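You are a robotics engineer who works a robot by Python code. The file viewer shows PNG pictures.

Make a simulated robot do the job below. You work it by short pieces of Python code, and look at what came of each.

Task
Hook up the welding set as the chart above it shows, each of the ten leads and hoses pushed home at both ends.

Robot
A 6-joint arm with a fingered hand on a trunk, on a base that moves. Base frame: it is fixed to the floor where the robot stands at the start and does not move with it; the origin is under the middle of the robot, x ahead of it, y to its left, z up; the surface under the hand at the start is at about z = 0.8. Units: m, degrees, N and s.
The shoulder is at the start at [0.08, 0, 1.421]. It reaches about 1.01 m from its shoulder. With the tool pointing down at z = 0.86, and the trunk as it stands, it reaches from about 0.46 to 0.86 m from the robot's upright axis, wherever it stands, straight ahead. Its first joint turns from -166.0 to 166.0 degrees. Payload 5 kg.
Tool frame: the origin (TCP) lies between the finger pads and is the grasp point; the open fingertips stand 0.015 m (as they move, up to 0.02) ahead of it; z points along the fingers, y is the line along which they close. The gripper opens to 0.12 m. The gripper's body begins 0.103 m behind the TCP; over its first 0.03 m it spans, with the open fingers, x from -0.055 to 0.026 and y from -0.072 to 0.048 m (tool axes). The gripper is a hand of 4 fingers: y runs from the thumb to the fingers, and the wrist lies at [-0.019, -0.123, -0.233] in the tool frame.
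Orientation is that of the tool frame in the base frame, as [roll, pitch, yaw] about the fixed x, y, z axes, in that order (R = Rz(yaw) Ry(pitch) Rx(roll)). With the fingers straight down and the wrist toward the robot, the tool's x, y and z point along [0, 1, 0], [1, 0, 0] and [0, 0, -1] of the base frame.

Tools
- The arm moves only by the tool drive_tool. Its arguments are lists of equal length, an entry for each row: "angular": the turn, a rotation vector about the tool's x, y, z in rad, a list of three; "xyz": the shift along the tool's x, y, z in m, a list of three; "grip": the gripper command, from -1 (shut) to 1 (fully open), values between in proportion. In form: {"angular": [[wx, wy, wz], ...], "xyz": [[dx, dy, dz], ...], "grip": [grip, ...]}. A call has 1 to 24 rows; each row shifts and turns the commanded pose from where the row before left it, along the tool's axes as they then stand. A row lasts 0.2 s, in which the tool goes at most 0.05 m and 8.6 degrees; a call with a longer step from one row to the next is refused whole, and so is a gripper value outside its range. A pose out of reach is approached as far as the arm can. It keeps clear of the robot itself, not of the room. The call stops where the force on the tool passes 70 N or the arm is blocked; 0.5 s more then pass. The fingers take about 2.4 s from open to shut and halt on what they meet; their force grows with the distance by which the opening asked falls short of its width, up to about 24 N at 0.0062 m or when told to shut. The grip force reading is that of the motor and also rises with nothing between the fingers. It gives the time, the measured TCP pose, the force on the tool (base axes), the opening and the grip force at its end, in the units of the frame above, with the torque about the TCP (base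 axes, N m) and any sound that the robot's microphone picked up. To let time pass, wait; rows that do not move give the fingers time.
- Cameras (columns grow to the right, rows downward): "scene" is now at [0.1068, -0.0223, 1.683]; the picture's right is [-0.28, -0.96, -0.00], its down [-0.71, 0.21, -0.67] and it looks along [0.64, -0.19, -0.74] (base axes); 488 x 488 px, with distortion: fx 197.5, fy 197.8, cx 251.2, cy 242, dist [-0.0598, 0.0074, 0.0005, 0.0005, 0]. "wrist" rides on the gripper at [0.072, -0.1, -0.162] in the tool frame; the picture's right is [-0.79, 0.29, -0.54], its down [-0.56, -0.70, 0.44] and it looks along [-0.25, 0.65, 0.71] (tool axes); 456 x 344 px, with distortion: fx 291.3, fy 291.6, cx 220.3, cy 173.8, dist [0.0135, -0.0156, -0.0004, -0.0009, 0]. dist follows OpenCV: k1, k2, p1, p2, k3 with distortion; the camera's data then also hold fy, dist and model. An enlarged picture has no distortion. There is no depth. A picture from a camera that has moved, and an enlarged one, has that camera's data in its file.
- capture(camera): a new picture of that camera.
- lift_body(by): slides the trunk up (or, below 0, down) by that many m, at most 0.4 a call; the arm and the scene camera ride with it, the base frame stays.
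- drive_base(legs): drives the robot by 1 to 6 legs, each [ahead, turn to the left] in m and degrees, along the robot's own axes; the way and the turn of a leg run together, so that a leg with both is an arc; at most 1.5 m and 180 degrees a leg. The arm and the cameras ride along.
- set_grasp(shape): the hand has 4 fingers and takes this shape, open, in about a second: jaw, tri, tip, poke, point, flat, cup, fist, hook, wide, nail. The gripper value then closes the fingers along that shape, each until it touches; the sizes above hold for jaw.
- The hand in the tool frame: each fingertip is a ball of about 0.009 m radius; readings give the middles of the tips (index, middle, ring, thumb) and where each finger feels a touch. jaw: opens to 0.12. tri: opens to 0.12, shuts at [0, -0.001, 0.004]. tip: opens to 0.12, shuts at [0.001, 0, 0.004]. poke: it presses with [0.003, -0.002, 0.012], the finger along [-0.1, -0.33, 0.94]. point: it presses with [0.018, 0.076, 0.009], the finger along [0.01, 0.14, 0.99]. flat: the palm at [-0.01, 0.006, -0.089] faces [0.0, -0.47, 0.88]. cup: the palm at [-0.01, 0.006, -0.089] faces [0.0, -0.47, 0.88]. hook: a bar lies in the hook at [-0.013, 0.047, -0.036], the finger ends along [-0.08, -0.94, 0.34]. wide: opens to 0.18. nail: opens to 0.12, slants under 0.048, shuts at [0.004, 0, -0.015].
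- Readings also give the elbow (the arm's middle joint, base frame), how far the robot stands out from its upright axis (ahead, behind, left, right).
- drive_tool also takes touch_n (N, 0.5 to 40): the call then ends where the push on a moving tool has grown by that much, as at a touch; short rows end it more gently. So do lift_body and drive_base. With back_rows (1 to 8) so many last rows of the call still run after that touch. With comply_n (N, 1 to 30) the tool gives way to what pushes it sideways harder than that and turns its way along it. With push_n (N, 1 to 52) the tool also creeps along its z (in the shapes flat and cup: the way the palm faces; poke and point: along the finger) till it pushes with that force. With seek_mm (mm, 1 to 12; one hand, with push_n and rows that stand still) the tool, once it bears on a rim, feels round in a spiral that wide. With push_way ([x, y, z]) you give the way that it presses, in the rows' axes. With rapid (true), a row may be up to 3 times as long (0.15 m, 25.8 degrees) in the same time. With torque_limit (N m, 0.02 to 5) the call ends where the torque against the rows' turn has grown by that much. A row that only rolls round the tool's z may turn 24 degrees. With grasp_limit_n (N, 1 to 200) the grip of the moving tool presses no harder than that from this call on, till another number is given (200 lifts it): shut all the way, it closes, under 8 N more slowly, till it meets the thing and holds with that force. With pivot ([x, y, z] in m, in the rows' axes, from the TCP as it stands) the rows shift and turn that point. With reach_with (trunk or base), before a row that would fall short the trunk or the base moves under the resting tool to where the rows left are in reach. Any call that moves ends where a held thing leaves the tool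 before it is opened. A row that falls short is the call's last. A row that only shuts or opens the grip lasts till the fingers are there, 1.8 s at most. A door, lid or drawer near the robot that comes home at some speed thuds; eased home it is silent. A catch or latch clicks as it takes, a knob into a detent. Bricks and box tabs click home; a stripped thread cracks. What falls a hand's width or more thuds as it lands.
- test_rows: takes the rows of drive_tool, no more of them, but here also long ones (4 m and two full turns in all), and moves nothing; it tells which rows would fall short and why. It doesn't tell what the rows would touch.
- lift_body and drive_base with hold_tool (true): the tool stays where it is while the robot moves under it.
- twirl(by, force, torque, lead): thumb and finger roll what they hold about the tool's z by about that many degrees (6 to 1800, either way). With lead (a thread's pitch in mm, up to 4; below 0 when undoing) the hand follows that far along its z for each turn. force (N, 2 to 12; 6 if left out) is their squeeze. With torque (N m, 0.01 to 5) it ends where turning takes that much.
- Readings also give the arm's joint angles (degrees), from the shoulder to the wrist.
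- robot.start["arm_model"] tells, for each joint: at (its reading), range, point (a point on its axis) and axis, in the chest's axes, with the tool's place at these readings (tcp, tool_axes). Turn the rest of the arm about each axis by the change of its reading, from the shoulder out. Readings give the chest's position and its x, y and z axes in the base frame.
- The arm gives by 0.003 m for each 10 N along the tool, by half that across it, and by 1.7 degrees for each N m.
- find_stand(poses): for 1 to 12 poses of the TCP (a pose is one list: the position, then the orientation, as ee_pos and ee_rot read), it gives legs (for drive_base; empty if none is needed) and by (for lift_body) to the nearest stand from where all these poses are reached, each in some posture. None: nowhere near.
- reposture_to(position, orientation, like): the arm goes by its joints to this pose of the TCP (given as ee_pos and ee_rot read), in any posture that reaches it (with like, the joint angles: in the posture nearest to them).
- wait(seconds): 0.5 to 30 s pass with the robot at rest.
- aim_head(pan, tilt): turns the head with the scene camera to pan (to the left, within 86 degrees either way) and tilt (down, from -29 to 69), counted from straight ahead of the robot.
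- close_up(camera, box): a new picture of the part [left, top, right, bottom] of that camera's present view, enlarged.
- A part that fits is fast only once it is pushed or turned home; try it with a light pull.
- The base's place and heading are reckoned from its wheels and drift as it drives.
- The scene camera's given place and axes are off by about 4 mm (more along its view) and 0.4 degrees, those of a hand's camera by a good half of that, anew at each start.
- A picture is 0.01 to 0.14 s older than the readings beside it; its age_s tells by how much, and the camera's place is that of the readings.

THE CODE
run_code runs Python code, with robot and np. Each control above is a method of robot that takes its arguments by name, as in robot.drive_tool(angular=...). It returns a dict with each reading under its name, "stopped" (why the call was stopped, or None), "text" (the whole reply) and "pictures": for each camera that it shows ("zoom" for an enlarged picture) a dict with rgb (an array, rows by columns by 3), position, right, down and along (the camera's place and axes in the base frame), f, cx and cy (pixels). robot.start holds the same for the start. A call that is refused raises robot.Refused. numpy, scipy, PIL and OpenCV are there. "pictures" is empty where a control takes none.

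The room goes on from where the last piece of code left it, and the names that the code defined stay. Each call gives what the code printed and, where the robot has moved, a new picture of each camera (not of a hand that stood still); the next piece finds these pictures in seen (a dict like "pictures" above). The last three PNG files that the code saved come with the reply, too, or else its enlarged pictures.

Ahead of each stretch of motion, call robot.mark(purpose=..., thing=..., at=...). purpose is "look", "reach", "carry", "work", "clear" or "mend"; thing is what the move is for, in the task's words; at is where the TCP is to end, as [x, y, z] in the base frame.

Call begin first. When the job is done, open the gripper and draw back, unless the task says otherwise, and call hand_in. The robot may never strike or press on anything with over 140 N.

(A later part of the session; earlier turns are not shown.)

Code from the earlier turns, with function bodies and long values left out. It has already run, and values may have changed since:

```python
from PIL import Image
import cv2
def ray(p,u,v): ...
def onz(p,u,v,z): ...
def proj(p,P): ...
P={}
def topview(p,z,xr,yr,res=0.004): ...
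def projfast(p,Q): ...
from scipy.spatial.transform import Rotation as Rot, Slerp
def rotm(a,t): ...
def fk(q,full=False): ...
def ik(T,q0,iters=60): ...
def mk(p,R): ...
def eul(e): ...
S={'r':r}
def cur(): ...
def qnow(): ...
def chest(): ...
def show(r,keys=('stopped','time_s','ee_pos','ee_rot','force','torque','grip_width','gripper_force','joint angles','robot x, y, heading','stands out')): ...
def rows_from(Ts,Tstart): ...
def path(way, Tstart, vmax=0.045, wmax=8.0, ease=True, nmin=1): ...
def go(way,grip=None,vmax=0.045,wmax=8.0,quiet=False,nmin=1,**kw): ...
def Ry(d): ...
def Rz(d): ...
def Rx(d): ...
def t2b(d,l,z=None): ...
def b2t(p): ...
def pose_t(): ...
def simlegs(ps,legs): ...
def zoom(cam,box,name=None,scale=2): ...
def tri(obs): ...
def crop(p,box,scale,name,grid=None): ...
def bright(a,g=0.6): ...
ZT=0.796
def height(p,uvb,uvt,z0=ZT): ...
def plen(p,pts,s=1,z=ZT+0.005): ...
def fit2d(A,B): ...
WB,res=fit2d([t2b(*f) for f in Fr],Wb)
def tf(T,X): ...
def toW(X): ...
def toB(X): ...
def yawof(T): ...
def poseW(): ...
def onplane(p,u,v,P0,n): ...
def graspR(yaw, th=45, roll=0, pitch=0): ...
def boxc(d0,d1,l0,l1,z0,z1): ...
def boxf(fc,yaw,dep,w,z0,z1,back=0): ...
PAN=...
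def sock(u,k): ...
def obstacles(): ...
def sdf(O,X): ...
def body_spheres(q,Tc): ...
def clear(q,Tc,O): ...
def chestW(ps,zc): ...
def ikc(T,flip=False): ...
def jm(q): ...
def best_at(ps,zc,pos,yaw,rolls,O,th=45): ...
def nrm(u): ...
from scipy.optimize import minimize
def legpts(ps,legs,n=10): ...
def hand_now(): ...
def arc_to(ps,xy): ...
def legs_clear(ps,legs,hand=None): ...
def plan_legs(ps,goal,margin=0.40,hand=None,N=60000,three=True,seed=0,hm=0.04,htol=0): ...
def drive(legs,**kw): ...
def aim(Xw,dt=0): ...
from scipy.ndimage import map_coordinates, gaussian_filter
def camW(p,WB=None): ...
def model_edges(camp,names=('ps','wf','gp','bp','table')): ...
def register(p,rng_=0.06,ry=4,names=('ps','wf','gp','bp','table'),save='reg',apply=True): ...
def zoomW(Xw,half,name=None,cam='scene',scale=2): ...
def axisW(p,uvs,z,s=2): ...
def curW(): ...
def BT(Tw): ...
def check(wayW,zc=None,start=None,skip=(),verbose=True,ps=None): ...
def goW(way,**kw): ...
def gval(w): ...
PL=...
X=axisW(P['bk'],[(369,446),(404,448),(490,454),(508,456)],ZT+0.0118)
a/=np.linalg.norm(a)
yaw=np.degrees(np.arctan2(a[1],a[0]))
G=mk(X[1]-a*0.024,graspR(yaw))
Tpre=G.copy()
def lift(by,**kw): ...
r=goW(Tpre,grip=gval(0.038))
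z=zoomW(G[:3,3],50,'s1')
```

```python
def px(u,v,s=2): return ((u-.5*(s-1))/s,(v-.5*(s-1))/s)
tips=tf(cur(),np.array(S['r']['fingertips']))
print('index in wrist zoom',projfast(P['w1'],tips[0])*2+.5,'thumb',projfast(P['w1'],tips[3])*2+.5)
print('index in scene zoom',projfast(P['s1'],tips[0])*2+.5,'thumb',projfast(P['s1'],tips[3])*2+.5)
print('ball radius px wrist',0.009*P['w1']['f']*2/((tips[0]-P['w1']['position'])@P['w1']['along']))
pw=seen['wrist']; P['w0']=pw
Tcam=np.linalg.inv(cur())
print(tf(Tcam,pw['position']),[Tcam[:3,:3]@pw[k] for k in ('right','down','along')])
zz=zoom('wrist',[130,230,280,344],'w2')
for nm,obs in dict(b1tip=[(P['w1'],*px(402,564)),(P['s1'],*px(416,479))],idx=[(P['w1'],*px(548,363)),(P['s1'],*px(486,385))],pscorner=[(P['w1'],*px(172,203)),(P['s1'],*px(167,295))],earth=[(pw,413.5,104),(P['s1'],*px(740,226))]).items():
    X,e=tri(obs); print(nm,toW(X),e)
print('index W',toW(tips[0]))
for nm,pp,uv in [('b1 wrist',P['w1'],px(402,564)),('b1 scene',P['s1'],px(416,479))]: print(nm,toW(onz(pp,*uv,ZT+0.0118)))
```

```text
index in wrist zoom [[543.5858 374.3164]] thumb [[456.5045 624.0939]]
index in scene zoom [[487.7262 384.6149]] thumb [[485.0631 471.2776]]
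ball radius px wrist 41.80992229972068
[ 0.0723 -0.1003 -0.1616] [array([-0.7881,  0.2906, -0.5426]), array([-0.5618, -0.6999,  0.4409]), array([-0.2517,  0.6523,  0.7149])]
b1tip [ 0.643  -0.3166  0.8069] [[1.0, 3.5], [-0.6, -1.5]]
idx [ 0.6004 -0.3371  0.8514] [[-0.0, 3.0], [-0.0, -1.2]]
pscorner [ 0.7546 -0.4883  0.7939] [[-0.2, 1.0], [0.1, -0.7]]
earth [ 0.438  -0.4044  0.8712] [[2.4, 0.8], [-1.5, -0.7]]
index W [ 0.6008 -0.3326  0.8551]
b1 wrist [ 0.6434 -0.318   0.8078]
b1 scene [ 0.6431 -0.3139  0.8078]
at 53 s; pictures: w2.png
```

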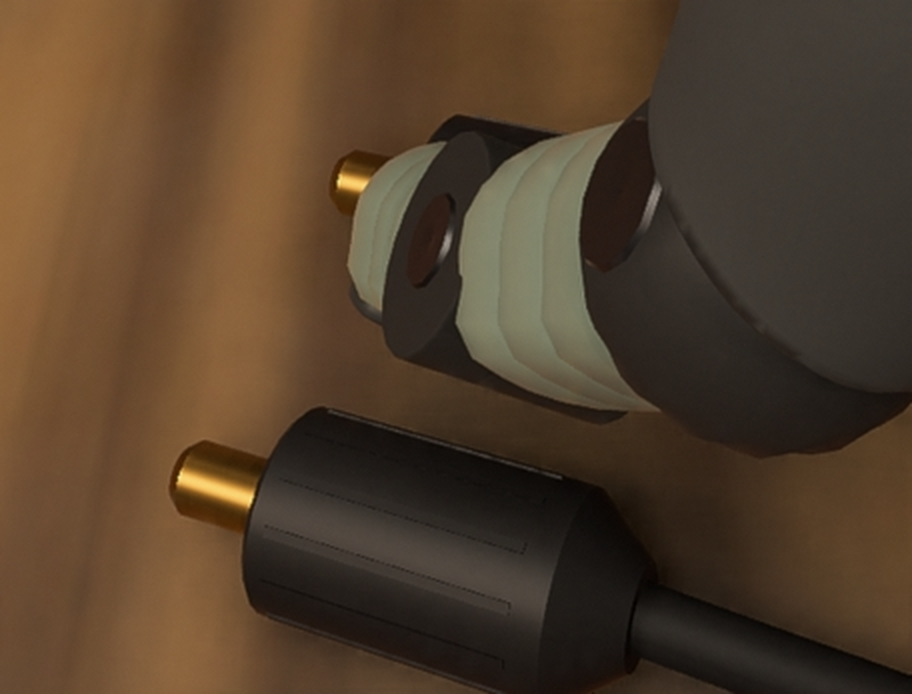

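```python
PC=np.array([0.0003,-0.0012,0.0045])
def gpose(Xc,yaw,th=45,roll=0):
    R=graspR(yaw,th,roll); return mk(np.array(Xc)-R@PC,R)
a=Rz(-16.7)[:,0]; side=Rz(-16.7)@np.array([0,-1,0])
tip=np.array([0.6432,-0.3145,ZT+0.0118])
Xc=tip-a*(0.0155+0.019)+side*0.0035
G=gpose(Xc,-16.7); T1=G.copy(); T1[2,3]+=0.022; T2=G.copy(); T2[2,3]-=0.006
robot.mark(purpose='reach',thing='black lead, first plug',at=toB(G[:3,3]).tolist())
r=goW(T1,grip=gval(0.032),vmax=0.015)
r=goW(T2,vmax=0.004,touch_n=3)
print(r['text'])
print('Pc W',tf(curW(),PC))
z=zoom('wrist',[120,150,300,286],'w1')
z=zoomW(G[:3,3],40,'s1')
```

```text
stopped: None | time_s: 54.2 | ee_pos: [1.1246, 0.2001, 0.8334] | ee_rot: [180.0, -44.9, -38.7] | force: [-0.2, -0.6, -0.1] | torque: [0.0, 0.01, 0.02] | grip_width: 0.0307 | gripper_force: 0.2 | joint angles: [57.5, 31.6, 0.0, 54.4, 54.3, -67.8, -20.3] | robot x, y, heading: [1.581, 0.767, -93.8] | stands out: [0.636, 0.296, 0.338, 0.544]
  err mm [1.1736 3.8185 0.6302] deg 0.11
stopped: stopped in row 7: the force on the tool changed by as much as was asked; the commanded pose now lies on the row's line, as far along as the tool got | time_s: 56.2 | ee_pos: [1.125, 0.1952, 0.8148] | ee_rot: [180.0, -44.9, -38.7] | force: [-0.7, -0.9, 0.4] | torque: [0.0, -0.05, -0.02] | grip_width: 0.0315 | gripper_force: 0.1 | joint angles: [57.1, 32.9, 0.0, 49.1, 55.5, -65.2, -23.6] | robot x, y, heading: [1.581, 0.767, -93.8] | stands out: [0.64, 0.296, 0.338, 0.543]
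  err mm [ 1.5736 -1.0815 10.0302] deg 0.11
time_s: 56.2
ee_pos: [1.125, 0.1952, 0.8148]
ee_rot: [180.0, -44.9, -38.7]
force: [-0.7, -0.9, 0.4]
torque: [0.0, -0.05, -0.02]
grip_width: 0.0315
gripper_force: 0.1
shape: tip
fingertips: [[0.001, 0.0253, 0.0047], [-0.0113, -0.0041, -0.0566], [-0.0329, -0.0077, -0.0662], [0.0006, -0.027, 0.0037]]
touch: [-, -, -, [-0.0057, -0.0285, 0.014]]
joint angles: [57.1, 32.9, 0.0, 49.1, 55.5, -65.2, -23.6]
elbow: [1.355, 0.5633, 1.0503]
joints allow a turn about the tool's z of: [100.0, -20.0]
trunk travel left (down, up): [-0.652, 0.188]
robot x, y, heading: [1.581, 0.767, -93.8]
stands out: [0.64, 0.296, 0.338, 0.543]
chest position: [1.5795, 0.7671, 1.3743]
chest axes: [[-0.0681, -0.9977, 0.0002], [0.9977, -0.0681, 0.0], [0.0, 0.0002, 1.0]]
head pan, tilt: [-29.9, 46.8]
stopped in row 7: the force on the tool changed by as much as was asked; the commanded pose now lies on the row's line, as far along as the tool got
Pc W [ 0.611  -0.3083  0.8118]
at 56 s; pictures: scene, wrist, w1.png, s1.png
```

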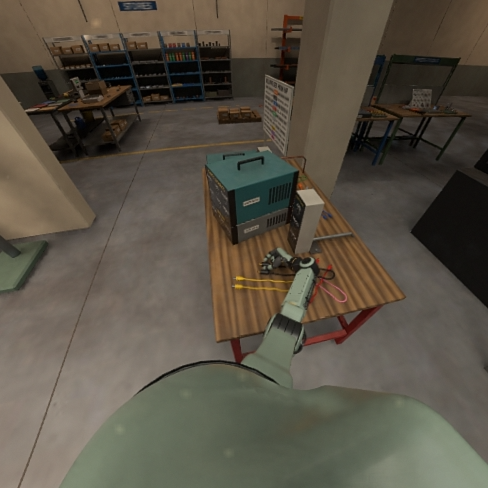

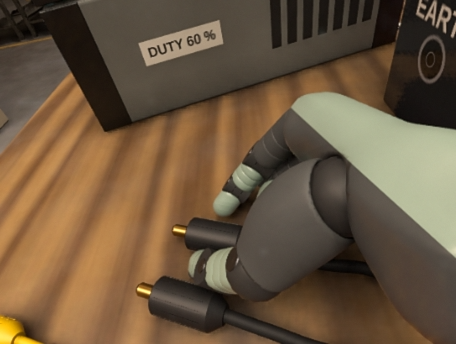

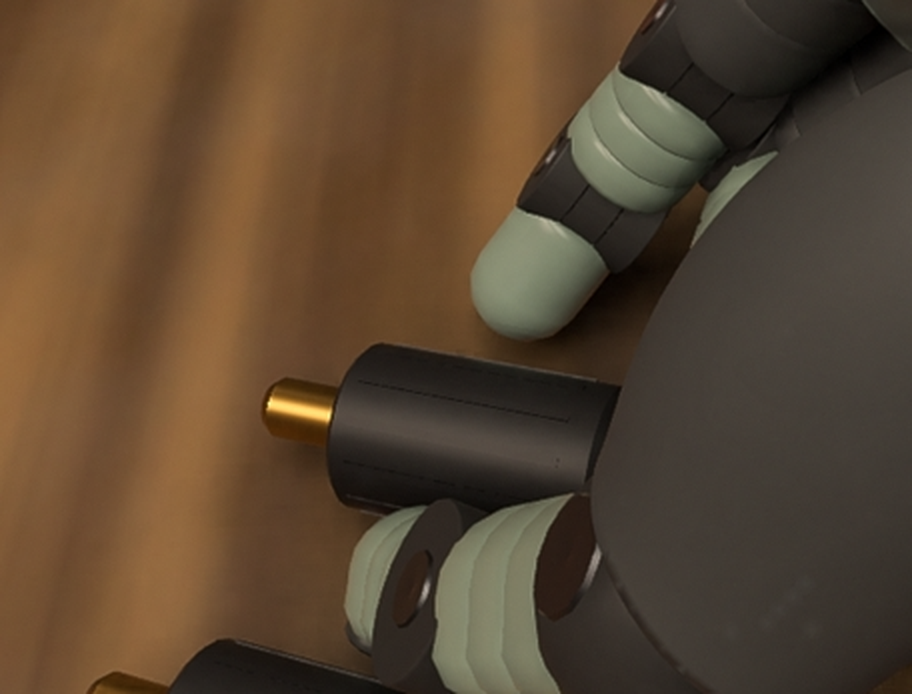

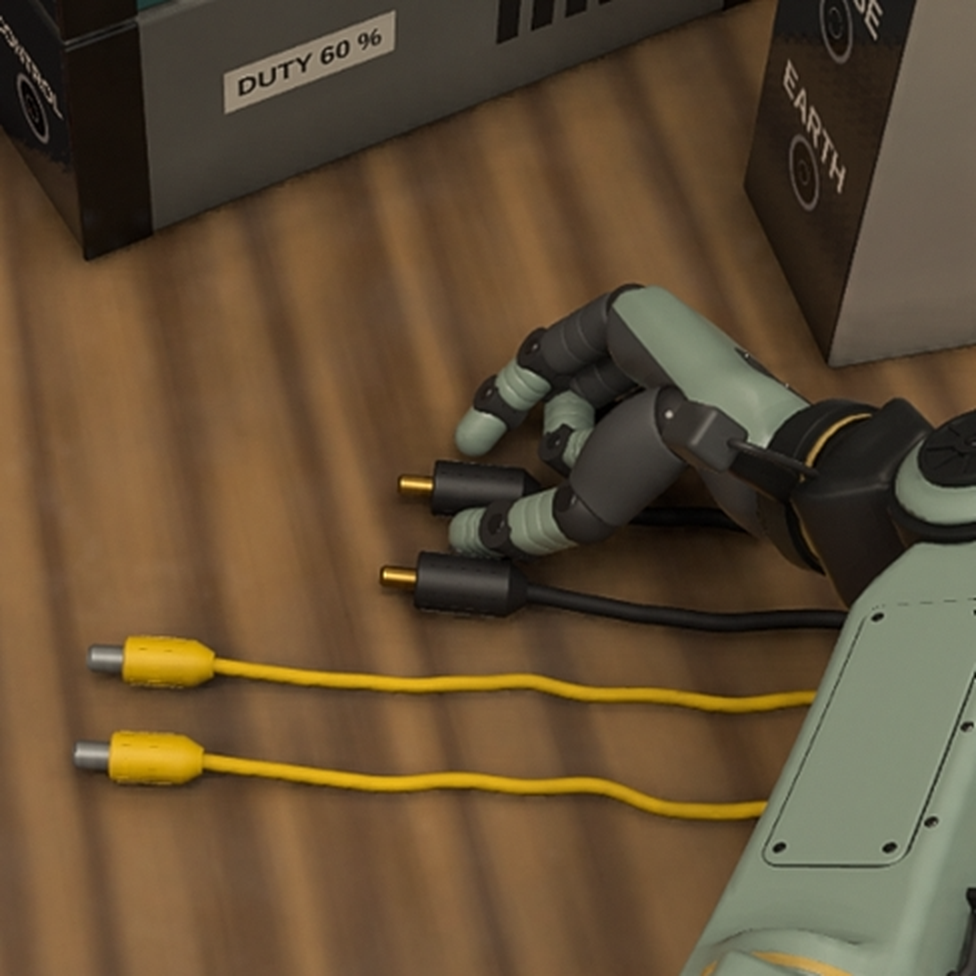

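```python
c=robot.capture(camera='wrist'); print([k for k in c], c['text'])
def grip(g,n=1,**kw):
    S['grip']=g; r=robot.drive_tool(angular=[[0,0,0]]*n,xyz=[[0,0,0]]*n,grip=[g]*n,**kw); S['r']=r; show(r,('stopped','time_s','ee_pos','force','grip_width','gripper_force','fingertips','touch')); return r
robot.mark(purpose='reach',thing='black lead, first plug',at=S['r']['ee_pos'])
r=grip(-1)
robot.mark(purpose='carry',thing='black lead to BOOTH PANEL: EARTH',at=toB(sock('bp','EARTH')+[0.02,0,0]).tolist())
T=curW(); T[2,3]+=0.06
r=goW(T,vmax=0.02); print(r['fingertips'],r.get('touch'))
z=zoom('wrist',[120,150,300,286],'w1')
z=zoomW(G[:3,3],60,'s1')
```

```text
['stopped', 'text', 'taken', 'pictures'] taken
stopped: None | time_s: 57.5 | ee_pos: [1.126, 0.1971, 0.8135] | force: [1.0, 0.2, 1.3] | grip_width: 0.0196 | gripper_force: 10.6 | fingertips: [[0.0024, 0.0157, 0.0056], [-0.011, -0.0033, -0.0617], [-0.0331, -0.0085, -0.071], [0.001, -0.0222, 0.0037]] | touch: [[0.0018, 0.0105, 0.005], None, None, [0.0002, -0.0143, 0.0044]]
stopped: None | time_s: 59.0 | ee_pos: [1.1252, 0.1968, 0.8745] | ee_rot: [180.0, -45.1, -38.4] | force: [-0.5, 0.3, -1.5] | torque: [-0.03, -0.01, 0.0] | grip_width: 0.0181 | gripper_force: 24.2 | joint angles: [57.3, 31.2, 0.0, 62.0, 52.4, -72.2, -14.1] | robot x, y, heading: [1.581, 0.7671, -93.8] | stands out: [0.635, 0.296, 0.338, 0.548]
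  err mm [-0.8 -0.3  1. ] deg 0.36
[[0.0064, 0.016, 0.0057], [-0.0114, -0.0034, -0.0697], [-0.0336, -0.0052, -0.0786], [-0.0007, -0.0194, 0.0026]] [[0.0057, 0.0111, 0.0051], None, None, [0.0016, -0.0127, 0.0029]]
at 59 s; pictures: scene, wrist, w1.png, s1.png
```

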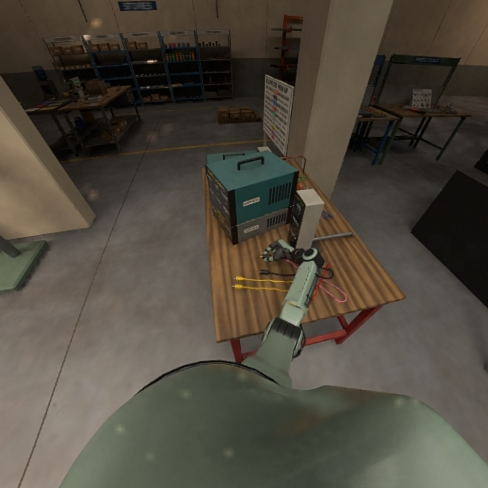

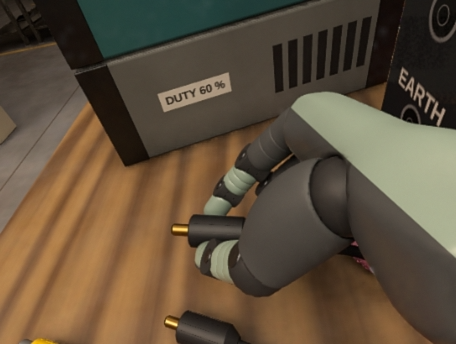

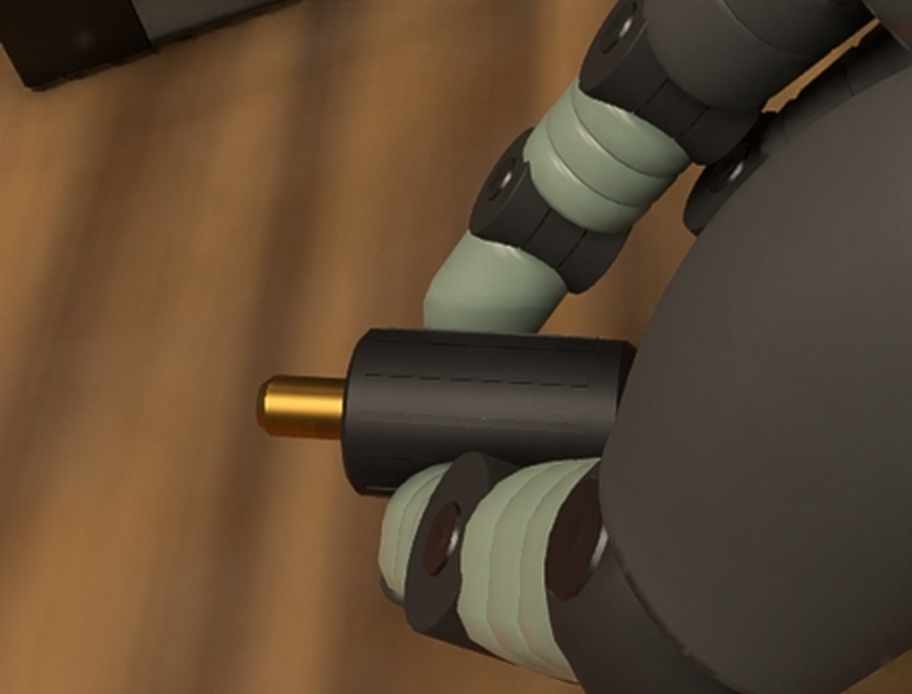

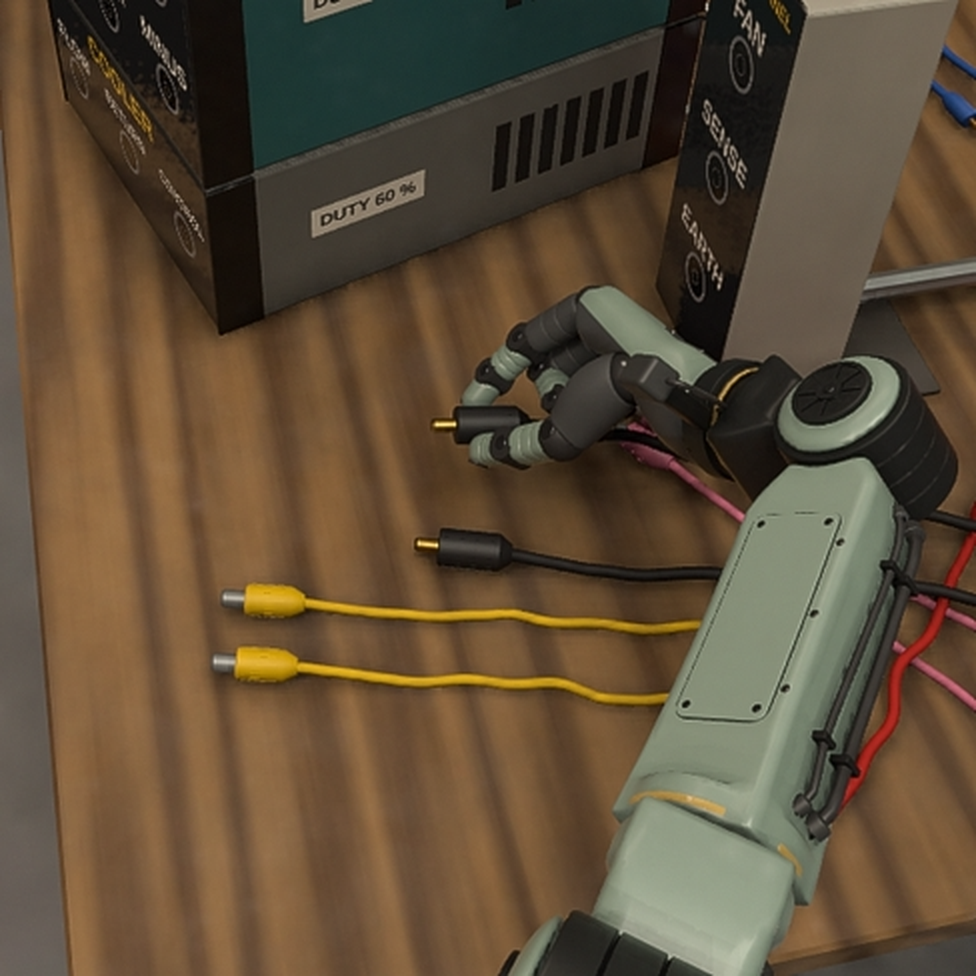

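```python
def rectify(pw,C0,yaw,half=0.04,res=0.00025):
    n=int(half/res); g=np.arange(-n,n+1)*res; e=Rz(yaw)[:,1]
    Q=C0+g[None,:,None]*e-g[:,None,None]*np.array([0,0,1.])
    uv=projfast(pw,Q.reshape(-1,3)).reshape(len(g),len(g),2).astype(np.float32)
    return cv2.remap(np.ascontiguousarray(pw['rgb']),uv[...,0],uv[...,1],cv2.INTER_CUBIC)
WB0=WB.copy()
ims=[rectify(camW(P['ps'],WB0),sock('ps',k),16.5) for k in ('FEEDER','PLUS','FLOW')]
ims2=[rectify(camW(seen['wrist']),sock('bp','SENSE'),0),rectify(camW(P['w0']),sock('bp','EARTH'),0),rectify(camW(P['s1']),sock('bp','EARTH'),0)]
Image.fromarray(bright(np.vstack([np.hstack(ims),np.hstack(ims2)]))).save('rect.png')
for im in ims:
    g=im.astype(float).mean(2); yy,xx=np.mgrid[:g.shape[0],:g.shape[1]]; rr=np.hypot(xx-160,yy-160)*0.25
    print([int(g[(rr>=a)&(rr<a+1)].mean()) for a in range(0,23)])
```

```text
[3, 2, 2, 1, 13, 33, 32, 22, 8, 6, 7, 6, 7, 29, 57, 81, 72, 46, 25, 17, 18, 18, 20]
[2, 2, 2, 13, 32, 33, 21, 7, 5, 6, 6, 5, 5, 25, 58, 82, 73, 45, 22, 15, 17, 19, 26]
[12, 12, 23, 36, 34, 20, 15, 16, 16, 16, 16, 15, 14, 29, 60, 82, 74, 46, 25, 21, 23, 25, 30]
at 59 s; pictures: rect.png
```

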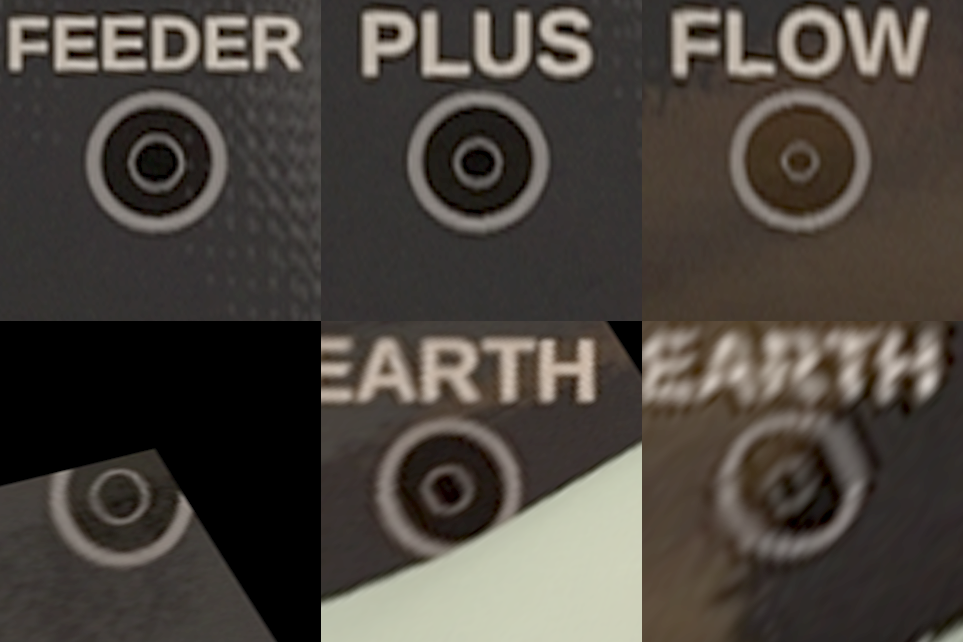

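```python
from scipy.signal import fftconvolve
KIND={'black':'power','orange':'power','red':'hose','blue':'hose','green':'hose','grey':'ctrl','white':'ctrl','yellow':'ctrl','purple':'ctrl','pink':'ctrl'}
def findring(pw,C0,yaw,search=0.02,res=0.00025):
    im=rectify(pw,C0,yaw,search+0.022,res).astype(float).mean(2)**0.6; n=im.shape[0]//2; m=int(0.0215/res); best=None
    yy,xx=np.mgrid[-m:m+1,-m:m+1]*res; rr=np.hypot(xx,yy)
    # ridge response along radii, saturated so that letters and glare weigh little
    an=np.radians(np.arange(0,360,7.5)); ims=gaussian_filter(im,2)
    def sc(x):
        v=[map_coordinates(ims,[n-(x[1]+r_*x[2]*np.sin(an))/res,n+(x[0]+r_*x[2]*np.cos(an))/res],order=1) for r_ in (0.0158,0.0122,0.0194)]
        return -np.tanh(np.minimum(v[0]-v[1],v[0]-v[2])/3.0).clip(-0.1,1).mean()
    g=np.arange(-search,search+1e-9,0.001); c=min(((sc([a,b,1]),a,b) for a in g for b in g))
    r=minimize(sc,[c[1],c[2],1],method='Nelder-Mead',options=dict(initial_simplex=np.array([c[1],c[2],1])+np.vstack([np.zeros(3),np.diag([.0007,.0007,.02])]),xatol=1e-5,fatol=1e-5))
    X=C0+Rz(yaw)[:,1]*r.x[0]+np.array([0,0,r.x[1]])
    return X,r.x,-r.fun
CAL={'x':np.zeros(6)}
def camT(p,Ttool):
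    # wrist camera in the tool frame, with my calibration
    Ti=np.linalg.inv(Ttool); q=dict(p); q['position']=tf(Ti,p['position'])
    for k in ('right','down','along'): q[k]=Ti[:3,:3]@np.array(p[k])
    return q
WC0=dict(position=np.array([0.0723,-0.1003,-0.1616]),R=Rot.from_matrix(np.array([[-0.7881,0.2906,-0.5426],[-0.5618,-0.6999,0.4409],[-0.2517,0.6523,0.7149]]).T).as_matrix())
def toolof(p):
    Rc=Rot.from_matrix(np.array([p['right'],p['down'],p['along']]).T).as_matrix(); R=Rc@WC0['R'].T
    return mk(np.array(p['position'])-R@WC0['position'],R)
def wcam(p,T=None,x=None):
    # calibrated wrist camera; T: tool pose in the wanted frame (identity for the tool frame)
    x=CAL['x'] if x is None else x; T=toolof(p) if T is None else T
    R=T[:3,:3]@WC0['R']@Rot.from_rotvec(x[3:]).as_matrix(); q=dict(p); q['position']=tf(T,WC0['position']+WC0['R']@x[:3])
    q['right'],q['down'],q['along']=R.T; return q
def plug_contour(F,a,g,cp):
    v=cp-F; v=v-a*(v@a); D=np.linalg.norm(v); v/=D; w=np.cross(a,v); PT=[];DR=[];WG=[]
    for r_,s0,s1,n,wt in ((g['r'],-0.002,-g['body']+0.002,14,1),(g['pr'],0.004,g['pin']-0.002,10,1)):
        for sg in (-1,1):
            nn=v*(r_/D)+sg*w*np.sqrt(1-(r_/D)**2); s=np.linspace(s0,s1,n)[:,None]
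            PT.append(F+a*s+nn*r_); DR.append(np.tile(a,(n,1))); WG+=[wt]*n
    front=(cp-F)@a>0
    for r_,s,angs in ((g['r'],0,np.linspace(-70,70,16)),(g['pr']-0.001,g['pin'],np.linspace(-60,60,8)+(180 if (cp-F)@a>g['pin'] else 0))):
        t=np.radians(angs)[:,None]; PT.append(F+a*s+r_*(np.cos(t)*v+np.sin(t)*w)); DR.append(-np.sin(t)*v+np.cos(t)*w); WG+=[1]*len(angs)
    return np.vstack(PT),np.vstack(DR),np.array(WG)
def edge_fields(p,sigs):
    img=(p['rgb']/255.)**0.5
    return [[np.stack([gaussian_filter(img[...,c],s,order=o)*s for c in range(3)]) for o in ((0,1),(1,0))] for s in sigs]
def edge_score(p,G,PT,DR,sat=0.05):
    uv=projfast(p,PT); d=projfast(p,PT+0.001*DR)-uv; d/=np.linalg.norm(d,axis=1)[:,None]+1e-9; s=0; t=0
    for c in range(3):
        gx=map_coordinates(G[0][c],uv[:,::-1].T,order=1); gy=map_coordinates(G[1][c],uv[:,::-1].T,order=1); s=s+(gx*d[:,1]-gy*d[:,0])**2; t=t+(gx*d[:,0]+gy*d[:,1])**2
    return np.tanh(np.maximum(np.sqrt(s)-np.sqrt(t),0)/sat)
def draw(p,PTs,name,scale=2,g=0.7,ret=False):
    a=np.array(Image.fromarray(bright(p['rgb'],g)).resize((p['rgb'].shape[1]*scale,p['rgb'].shape[0]*scale),Image.BICUBIC))
    for PT,col in zip(PTs,[(0,255,255),(255,0,255),(0,255,0),(255,255,0)]*3):
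        for u,v in projfast(p,PT): cv2.circle(a,(int(round(u*scale+.5*(scale-1))),int(round(v*scale+.5*(scale-1)))),1,col,-1)
    if ret: return a
    Image.fromarray(a).save(name+'.png')
def pinch_mid(r):
    t=r.get('touch')
    if t and t[0] is not None and t[3] is not None: return (np.array(t[0])+np.array(t[3]))/2
    f=np.array(r['fingertips']); return f[0]*0.55+f[3]*0.45
def fit_held(cams,kind,mid,x0=None,th=45,name='fit',spread=1.0,geo=None):
    # cams: pictures with their cameras in the tool frame. x: offsets of the axis at the pinch (y, up), front-face distance, yaw, pitch
    g=PL[kind] if geo is None else geo; c,s=np.cos(np.radians(th)),np.sin(np.radians(th)); A0=np.array([c,0,s]); Y=np.array([0,1.,0]); U=np.array([s,0,-c])
    def pose(x):
        a=A0+Y*np.tan(np.radians(x[3]))+U*np.tan(np.radians(x[4])); a/=np.linalg.norm(a)
        return mid+(Y*x[0]+U*x[1]+a*x[2])/1000,a
    GS=[edge_fields(p,[max(1,p['f']/np.linalg.norm(p['position']-mid)*0.0009),max(0.8,p['f']/np.linalg.norm(p['position']-mid)*0.0003)]) for p in cams]
    def cost(x,lv):
        F,a=pose(x); sc=0
        for p,G in zip(cams,GS):
            PT,DR,W_=plug_contour(F,a,g,p['position']); sc+=edge_score(p,G[lv],PT,DR).mean()
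        return -sc+0.004*((x[0]/1.0)**2+(x[1]/1.0)**2)+0.002*((x[4]-xc[4])/5)**2
    xc=np.array([0,0,g['body']*500,0,0.]) if x0 is None else np.array(x0); rs=np.random.default_rng(1)
    X0=xc+rs.normal(size=(500,5))*[1.2,1.2,3.5,6,6]*spread; X0[0]=xc; out=[]
    for x in X0[np.argsort([cost(x,0) for x in X0])[:5]]:
        for lv,st in ((0,1),(1,0.4)):
            r=minimize(cost,x,args=(lv,),method='Nelder-Mead',options=dict(initial_simplex=np.vstack([x,x+np.diag([.7,.7,1,2,4])*st]),xatol=.03,fatol=2e-4,maxfev=400)); x=r.x
        out.append((r.fun,x))
    f,x=min(out,key=lambda t:t[0]); F,a=pose(x); print('held',x.round(1),'score %.2f'%-f,'tip',F+a*g['pin'])
    if name:
        ims=[draw(p,[plug_contour(F,a,g,p['position'])[0]],None,ret=True) for p in cams]; H=max(i.shape[0] for i in ims)
        Image.fromarray(np.hstack([np.pad(i,((0,H-i.shape[0]),(0,0),(0,0))) for i in ims])).save(name+'.png')
    return dict(F=F,a=a,x=x,tip=F+a*g['pin'],kind=kind,mid=mid)
CAL['x']=np.array([-0.0009,0.0021,0,0,0,0])
mid=pinch_mid(S['r']); print(mid)
H=fit_held([wcam(P['w1'],np.eye(4))],'power',mid)
print(toolof(P['w1']),cur())
```

```text
[ 0.0037 -0.0008  0.004 ]
held [ 0.4 -0.9 13.7 -6.4  1.6] score 0.72 tip [ 0.0241 -0.0037  0.0246]
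[[ 0.5487 -0.6239  0.5565  1.124 ]
 [-0.4387 -0.7815 -0.4436  0.1967]
 [ 0.7117 -0.0007 -0.7025  0.8734]
 [ 0.      0.      0.      1.    ]] [[ 0.5532 -0.6211  0.5551  1.1252]
 [-0.4385 -0.7837 -0.44    0.1968]
 [ 0.7083  0.     -0.7059  0.8745]
 [ 0.      0.      0.      1.    ]]
at 59 s; pictures: fit.png
```

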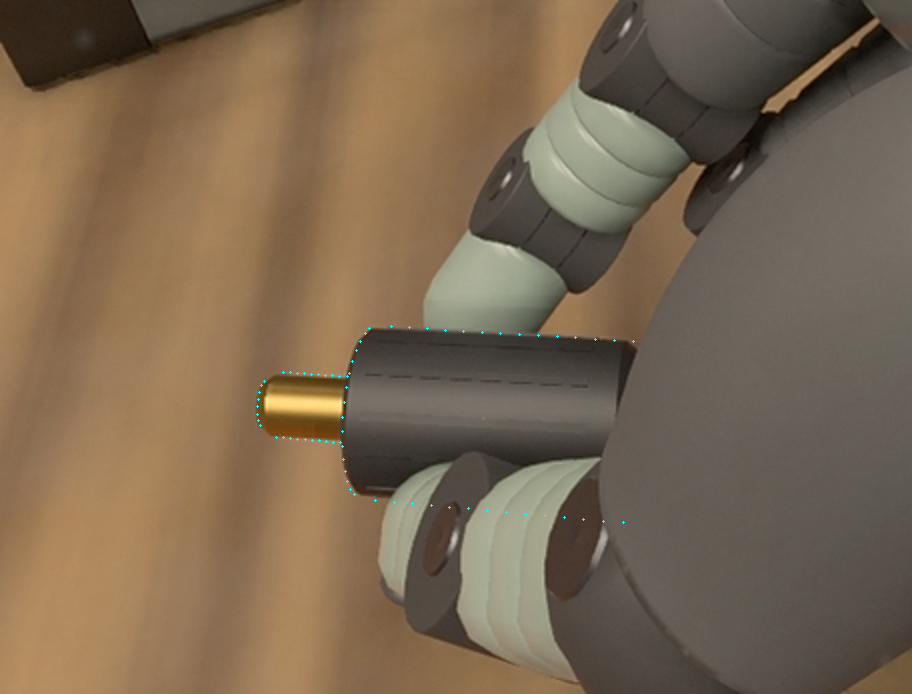

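```python
PL['power']['pr']=0.0042
def align(u,v):
    c=np.cross(u,v); s=np.linalg.norm(c); return np.eye(3) if s<1e-9 else Rot.from_rotvec(c/s*np.arctan2(s,u@v)).as_matrix()
A45=np.array([1,0,1])/np.sqrt(2)
def ipose(H,Xs,yaw_n,gap,roll):
    # tool pose that puts the pin's tip 'gap' before the socket at Xs; yaw_n: heading of the panel's outward normal
    R=graspR(yaw_n+180,45,roll)@align(H['a'],A45); return mk(Xs+Rz(yaw_n)[:,0]*gap-R@H['tip'],R)
def jway(T0w,T1w,vias=(),n=12,Tc=None,lift_=0.0,tshape=1.0):
    # orientation by joint interpolation, position along a smooth curve through the control points
    Tc=S['WB']@chest() if Tc is None else Tc; Ci=np.linalg.inv(Tc); q0,q1=ikc(Ci@T0w),ikc(Ci@T1w)
    ctrl=np.array([T0w[:3,3]]+[np.array(v,float) for v in vias]+[T1w[:3,3]]); out=[]
    for t in np.linspace(0,1,n+1)[1:]:
        c=ctrl.copy()
        while len(c)>1: c=c[:-1]*(1-t)+c[1:]*t
        s=min(1,t*tshape); s=s if tshape==1 else s*s*(3-2*s)*0.5+s*0.5
        R=(Tc@fk(q0+(q1-q0)*s))[:3,:3]
        out.append(mk(c[0]+[0,0,lift_*4*t*(1-t)],Rot.from_matrix(R).as_matrix()))
    out[-1]=T1w; return out
def tipclear(way,H,start=None):
    Ts=path(way,curW() if start is None else start,0.01,4); X=np.array([tf(T,H['tip']) for T in Ts]); O=obstacles(); D=sdf(O,X); i,j=np.unravel_index(D.argmin(),D.shape); print('tip clear %.3f'%D[i,j],list(O)[i],j,'/',len(Ts))
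ZT=0.799
for u in PAN: PAN[u]['o'][2]=ZT
obs=[]
for nm,pp in (('w0',wcam(P['w0'])),('s1',P['s1']),('bk',P['bk'])):
    pw=camW(pp); X,x,sc=findring(pw,sock('bp','EARTH'),0); print(nm,X,x,sc); obs.append((pw,*projfast(pw,X)[0]))
Xs=sock('bp','EARTH')
for roll in (55,65,75):
    T1=ipose(H,Xs,0,0.025,roll); way=jway(curW(),T1,[[0.62,-0.33,0.95],[0.58,-0.40,0.90]])
    print(roll); check(way+[ipose(H,Xs,0,-0.0155,roll)]); tipclear(way,H)
```

```text
w0 [ 0.4329 -0.4176  0.8594] [-0.0089 -0.0067  1.0013] 0.7259114361351632
s1 [ 0.4329 -0.4118  0.8625] [-0.0031 -0.0036  1.0189] 0.9081153866558459
bk [ 0.4329 -0.4118  0.8614] [-0.0031 -0.0047  1.0192] 0.9214667722587132
Traceback (most recent call last):
  File "code33", line 29, in <module>
    T1=ipose(H,Xs,0,0.025,roll); way=jway(curW(),T1,[[0.62,-0.33,0.95],[0.58,-0.40,0.90]])
                                     ~~~~^^^^^^^^^^^^^^^^^^^^^^^^^^^^^^^^^^^^^^^^^^^^^^^^^
  File "code33", line 17, in jway
    R=(Tc@fk(q0+(q1-q0)*s))[:3,:3]
                 ~~^~~
TypeError: unsupported operand type(s) for -: 'NoneType' and 'float'
at 59 s; pictures: none, as the robot has not moved
```

```python
def rollscan(H,Xs,yn,rolls,zc=None,ps=None):
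    Tc=S['WB']@chest() if ps is None else chestW(ps,zc)
    if zc is not None: Tc[2,3]=zc
    O=obstacles()
    for roll in rolls:
        o=[]
        for gap in (0.03,-0.0155):
            q=ikc(np.linalg.inv(Tc)@ipose(H,Xs,yn,gap,roll))
            if q is None: o.append('unreach'); continue
            c=clear(q,Tc,O); o.append(f"q {q.round(0)} m {jm(q):.0f} c {c[0]:.3f} {c[1]} {c[2]}")
        print(roll,' || '.join(o))
for zc in (None,1.32): rollscan(H,Xs,0,(55,65,70,75,80),zc)
```

```text
55 unreach || unreach
65 q [  34.   49.   34.  -26.  -63. -149.] m 20 c 0.025 table idxPIP || q [  38.   57.   19.  -27.  -54. -149.] m 5 c 0.022 bp thIP
70 q [  34.   45.   42.  -25.  -61. -149.] m 23 c 0.020 table idxPIP || q [  38.   49.   33.  -25.  -55. -150.] m 19 c 0.020 table idxPIP
75 q [  35.   41.   47.  -24.  -58. -148.] m 24 c 0.015 table idxPIP || q [  39.   45.   40.  -23.  -53. -150.] m 22 c 0.015 table idxPIP
80 q [  35.   38.   51.  -24.  -54. -146.] m 26 c 0.011 table idxPIP || q [  39.   42.   44.  -22.  -49. -149.] m 23 c 0.011 table idxPIP
55 q [  33.   58.   28.  -27.  -74. -154.] m 14 c 0.033 table idx || unreach
65 q [  34.   47.   47.  -24.  -73. -154.] m 18 c 0.025 table idxPIP || q [  38.   51.   40.  -24.  -68. -156.] m 16 c 0.022 bp thIP
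70 q [  34.   44.   53.  -23.  -70. -153.] m 19 c 0.020 table idxPIP || q [  38.   47.   47.  -22.  -66. -156.] m 16 c 0.020 table idxPIP
75 q [  35.   41.   57.  -22.  -67. -152.] m 20 c 0.015 table idxPIP || q [  39.   44.   52.  -21.  -63. -155.] m 17 c 0.015 table idxPIP
80 q [  35.   38.   61.  -21.  -63. -150.] m 22 c 0.011 table idxPIP || q [  39.   41.   55.  -19.  -59. -154.] m 18 c 0.011 table idxPIP
at 59 s; pictures: none, as the robot has not moved
```

```python
roll=70
T1=ipose(H,Xs,0,0.025,roll); way=jway(curW(),T1,[[0.62,-0.33,0.96],[0.58,-0.40,0.91]])
ck=check(way); tipclear(way,H)
if ck and ck[0]>5 and ck[1]>0.012:
    r=goW(way,vmax=0.035,wmax=7.5); print(r['fingertips'],r.get('touch'))
    z=zoom('wrist',[60,130,280,296],'w1')
    z=zoomW(Xs,50,'s1')
```

```text
joint margin 23 [  35.   45.   41.  -25.  -60. -149.] clear 0.020 ('table', 'idxPIP') max step 4 end q [  35.   45.   41.  -25.  -60. -149.]
tip clear 0.025 bp 49 / 50
stopped: None | time_s: 65.5 | ee_pos: [0.9796, 0.1466, 0.8664] | ee_rot: [-108.7, -9.3, 114.6] | force: [0.5, -0.5, -0.6] | torque: [0.04, -0.01, 0.01] | grip_width: 0.0163 | gripper_force: 24.1 | joint angles: [34.8, 45.4, 0.0, 40.4, -25.4, -59.9, -148.4] | robot x, y, heading: [1.581, 0.767, -93.8] | stands out: [0.685, 0.296, 0.338, 0.579]
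  err mm [-1.7009  0.0223 -0.3255] deg 0.4
[[0.0014, 0.0168, 0.0051], [-0.0114, -0.0034, -0.0697], [-0.0336, -0.0052, -0.0786], [-0.0026, -0.0203, 0.0034]] [[0.0017, 0.011, 0.0047], None, None, [-0.0021, -0.0129, 0.0029]]
at 66 s; pictures: scene, wrist, w1.png, s1.png
```

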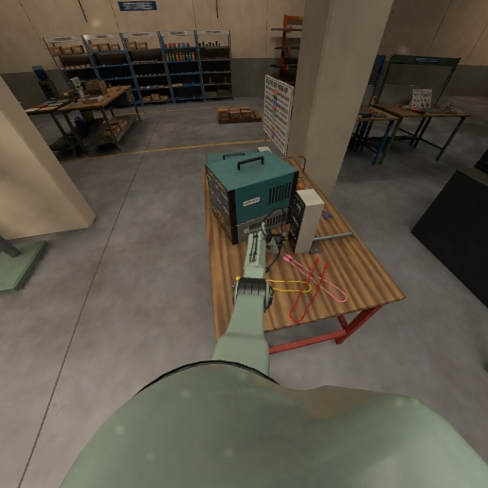

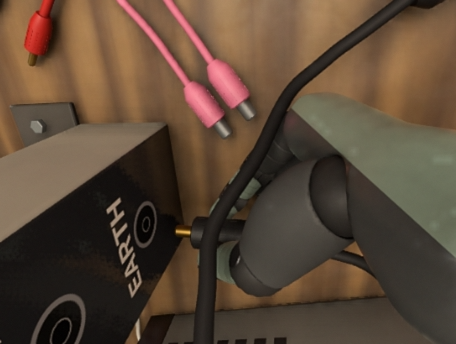

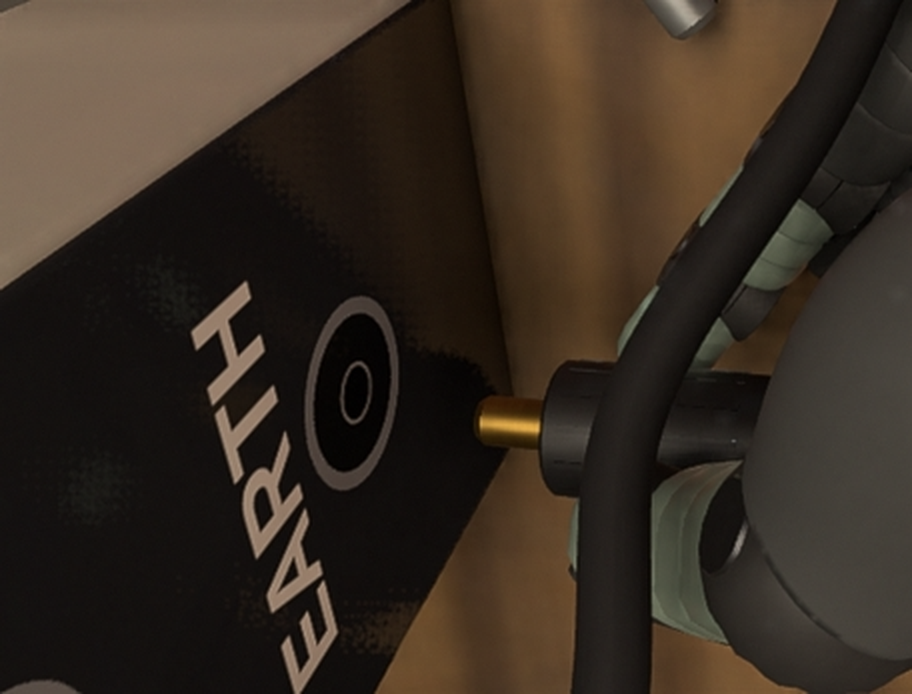

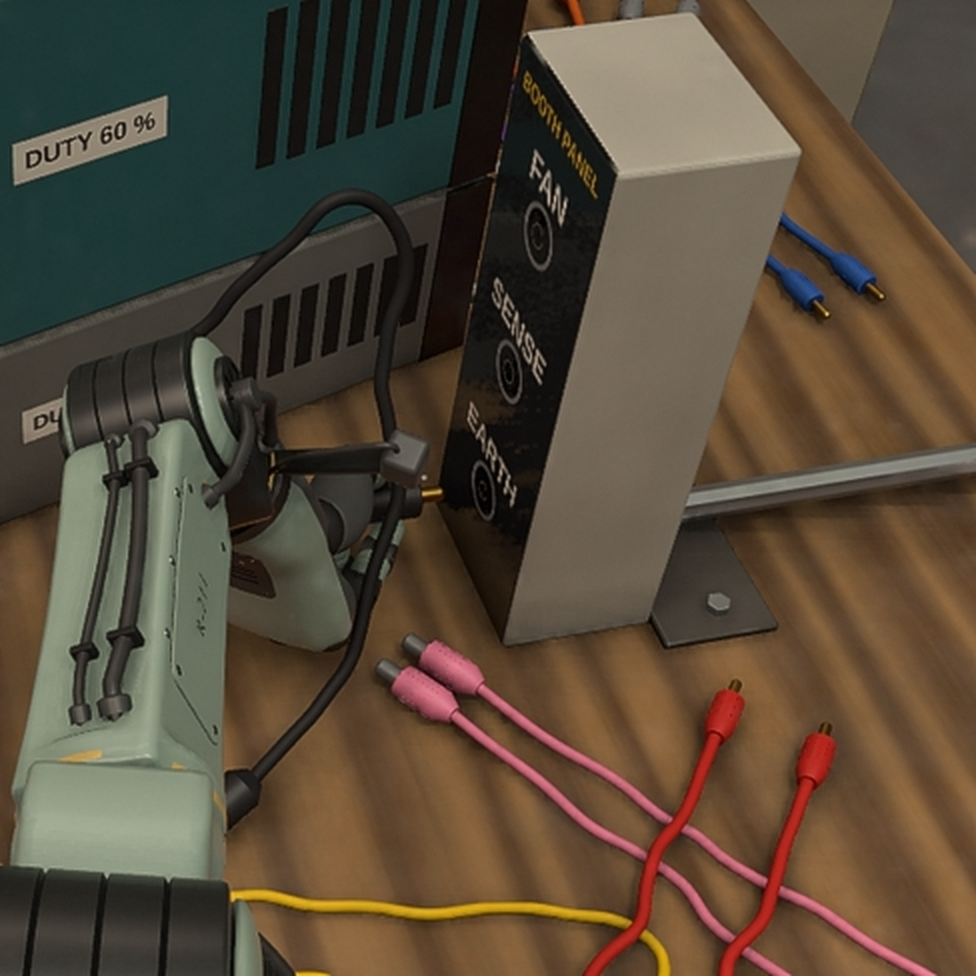

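```python
mid=pinch_mid(S['r']); print(mid)
Tn=toolof(P['w1'])
H=fit_held([wcam(P['w1'],np.eye(4))],'power',mid,x0=H['x'])
z2=zoom('wrist',[0,260,112,344],'w2')
OB=[]
for nm,pp in (('w0',wcam(P['w0'])),('w1',wcam(P['w1'])),('s1',P['s1']),('bk',P['bk'])):
    pw=camW(pp); X,x,sc=findring(pw,sock('bp','EARTH'),0); print(nm,X,x,sc); OB.append((pw,*projfast(pw,X)[0]))
print(tri(OB[:2]),tri(OB))
X,x,sc=findring(camW(wcam(seen['wrist'])),sock('bp','SENSE'),0); print('sense',X,x,sc)
Tw=S['WB']@Tn; print('tip W',tf(Tw,H['tip']),'axis',Tw[:3,:3]@H['a'])
print('tip in scene',projfast(camW(P['s1']),tf(Tw,H['tip']))*2+.5)
draw(wcam(P['w1'],np.eye(4)),[plug_contour(H['F'],H['a'],PL['power'],WC0['position'])[0]],'fit')
```

```text
[-0.0002 -0.001   0.0038]
held [ 0.7 -0.4 14.9 -4.2  0.3] score 0.58 tip [ 0.0211 -0.0025  0.0255]
w0 [ 0.4329 -0.4176  0.8594] [-0.0089 -0.0067  1.0013] 0.7259114361351632
w1 [ 0.4329 -0.4071  0.8615] [ 0.0016 -0.0046  0.9762] 0.9871184763497904
s1 [ 0.4329 -0.4123  0.8621] [-0.0036 -0.004   1.0053] 0.9570805075664787
bk [ 0.4329 -0.4118  0.8614] [-0.0031 -0.0047  1.0192] 0.9214667722587132
(array([ 0.4428, -0.3984,  0.8734]), [[2.9, -0.7], [6.1, 0.6]]) (array([ 0.4372, -0.4053,  0.8679]), [[4.3, -0.4], [1.9, 7.2], [-0.7, 1.2], [-1.0, 0.9]])
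sense [ 0.4329 -0.4064  0.9504] [ 0.0023 -0.0066  0.9633] 0.6123070964324864
tip W [ 0.4577 -0.4093  0.8635] axis [-0.9991 -0.0014 -0.0418]
tip in scene [[443.6813 497.9985]]
at 66 s; pictures: w2.png, fit.png
```

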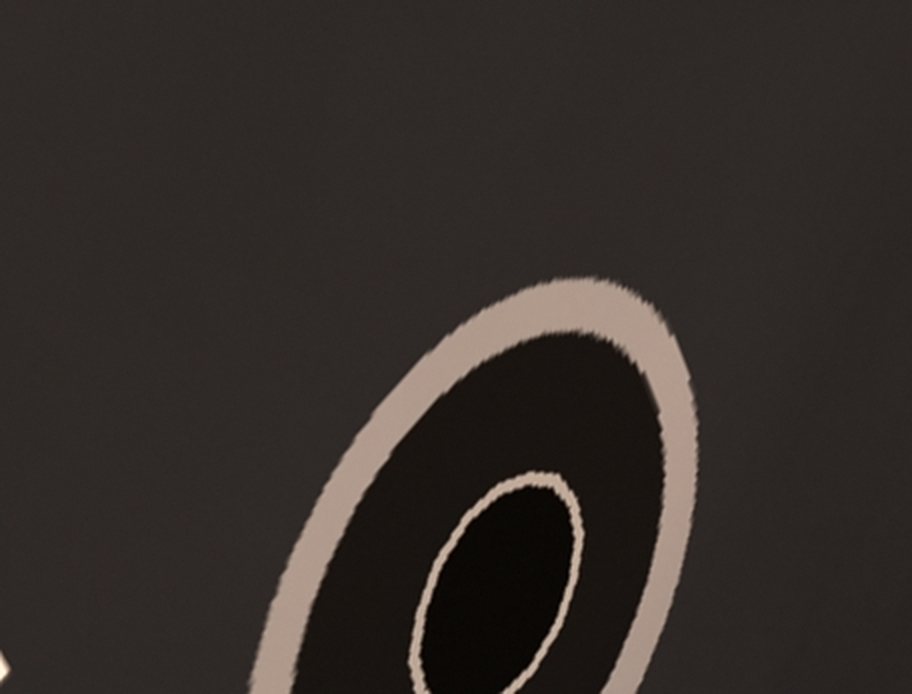

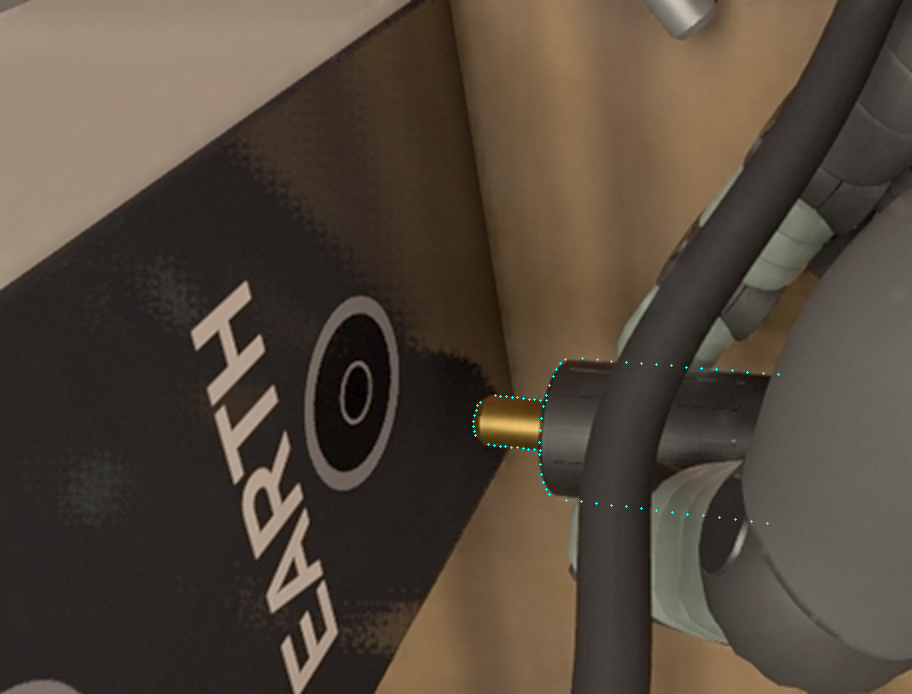

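```python
import glob
fs=sorted(glob.glob('*.png')); print(fs)
im=Image.open([f for f in fs if 'wrist' in f][-1]); print(im.info)
```

```text
['base.png', 'bk.png', 'bp.png', 'c1.png', 'c2.png', 'c3.png', 'chart.png', 'fit.png', 'fl.png', 'floor.png', 'hand.png', 'ps.png', 'rect.png', 'reg.png', 's1.png', 'w1.png', 'w2.png', 'wf.png']
Traceback (most recent call last):
  File "code37", line 4, in <module>
    im=Image.open([f for f in fs if 'wrist' in f][-1]); print(im.info)
                  ~~~~~~~~~~~~~~~~~~~~~~~~~~~~~~~^^^^
IndexError: list index out of range
at 66 s; pictures: none, as the robot has not moved
```

```python
LOG=[('w0',P['w0'],S['WB'].copy()),('pre',seen['wrist'],S['WB'].copy()),('prez',P['w1'],S['WB'].copy()),('s1',P['s1'],S['WB'].copy()),('bk',P['bk'],S['WB'].copy())]
def fresh():
    # latest tool pose, from the hand camera's place
    p=robot.capture(camera='wrist')['pictures']['wrist']; T=toolof(p)
    S['r']=dict(S['r']); S['r']['ee_pos']=T[:3,3].round(5).tolist(); S['r']['ee_rot']=Rot.from_matrix(T[:3,:3]).as_euler('xyz',degrees=True).round(3).tolist(); return p
p=fresh(); print(S['r']['ee_pos'],S['r']['ee_rot'])
Xs=np.array([0.4329,-0.4071,0.8615])
def rel(Xs,yn):
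    Tw=curW(); t=Rz(-yn)@(tf(Tw,H['tip'])-Xs); a=Rz(-yn)@Tw[:3,:3]@H['a']; print('tip gap/side/up mm',(t*1000).round(1),'axis side/up deg',np.degrees(np.arcsin(a[1:])).round(1)); return t
def ipose2(H,Xs,yn,gap):
    Tw=curW(); n=Rz(yn)[:,0]; R=align(Tw[:3,:3]@H['a'],-n)@Tw[:3,:3]; return mk(Xs+n*gap-R@H['tip'],R)
rel(Xs,0)
robot.mark(purpose='work',thing='black lead into BOOTH PANEL: EARTH',at=toB(ipose2(H,Xs,0,-0.0155)[:3,3]).tolist())
Ta=ipose2(H,Xs,0,0.010); Tb=ipose2(H,Xs,0,-0.008)
r=goW([Ta,Tb],vmax=0.004,touch_n=3); print(r['fingertips'],r.get('touch'),r.get('sound'))
p=fresh(); rel(Xs,0); LOG.append(('touch',p,S['WB'].copy()))
z=zoom('wrist',[110,170,260,283],'w1')
```

```text
[0.98015, 0.14844, 0.86593] [-108.737, -9.087, 114.501]
tip gap/side/up mm [24.9 -2.3  2. ] axis side/up deg [-0.1 -2.4]
stopped: stopped in row 8: the force on the tool changed by as much as was asked; the commanded pose now lies on the row's line, as far along as the tool got | time_s: 67.9 | ee_pos: [0.9603, 0.1568, 0.8628] | ee_rot: [-107.4, -11.0, 114.0] | force: [-0.1, -0.6, -0.4] | torque: [-0.02, -0.01, -0.05] | grip_width: 0.0163 | gripper_force: 23.7 | joint angles: [36.0, 47.0, 0.0, 35.9, -28.1, -56.5, -147.4] | robot x, y, heading: [1.581, 0.7671, -93.8] | stands out: [0.677, 0.296, 0.338, 0.597]
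  err mm [ 9.7287 -6.0463  0.2662] deg 0.45
[[0.0014, 0.0168, 0.0051], [-0.0114, -0.0034, -0.0697], [-0.0336, -0.0052, -0.0786], [-0.0026, -0.0203, 0.0034]] [[0.0015, 0.011, 0.0049], None, None, [-0.0018, -0.0131, 0.0037]] None
tip gap/side/up mm [ 3.6 -0.7  1. ] axis side/up deg [ 0.1 -0.3]
at 68 s; pictures: scene, wrist, w1.png
```

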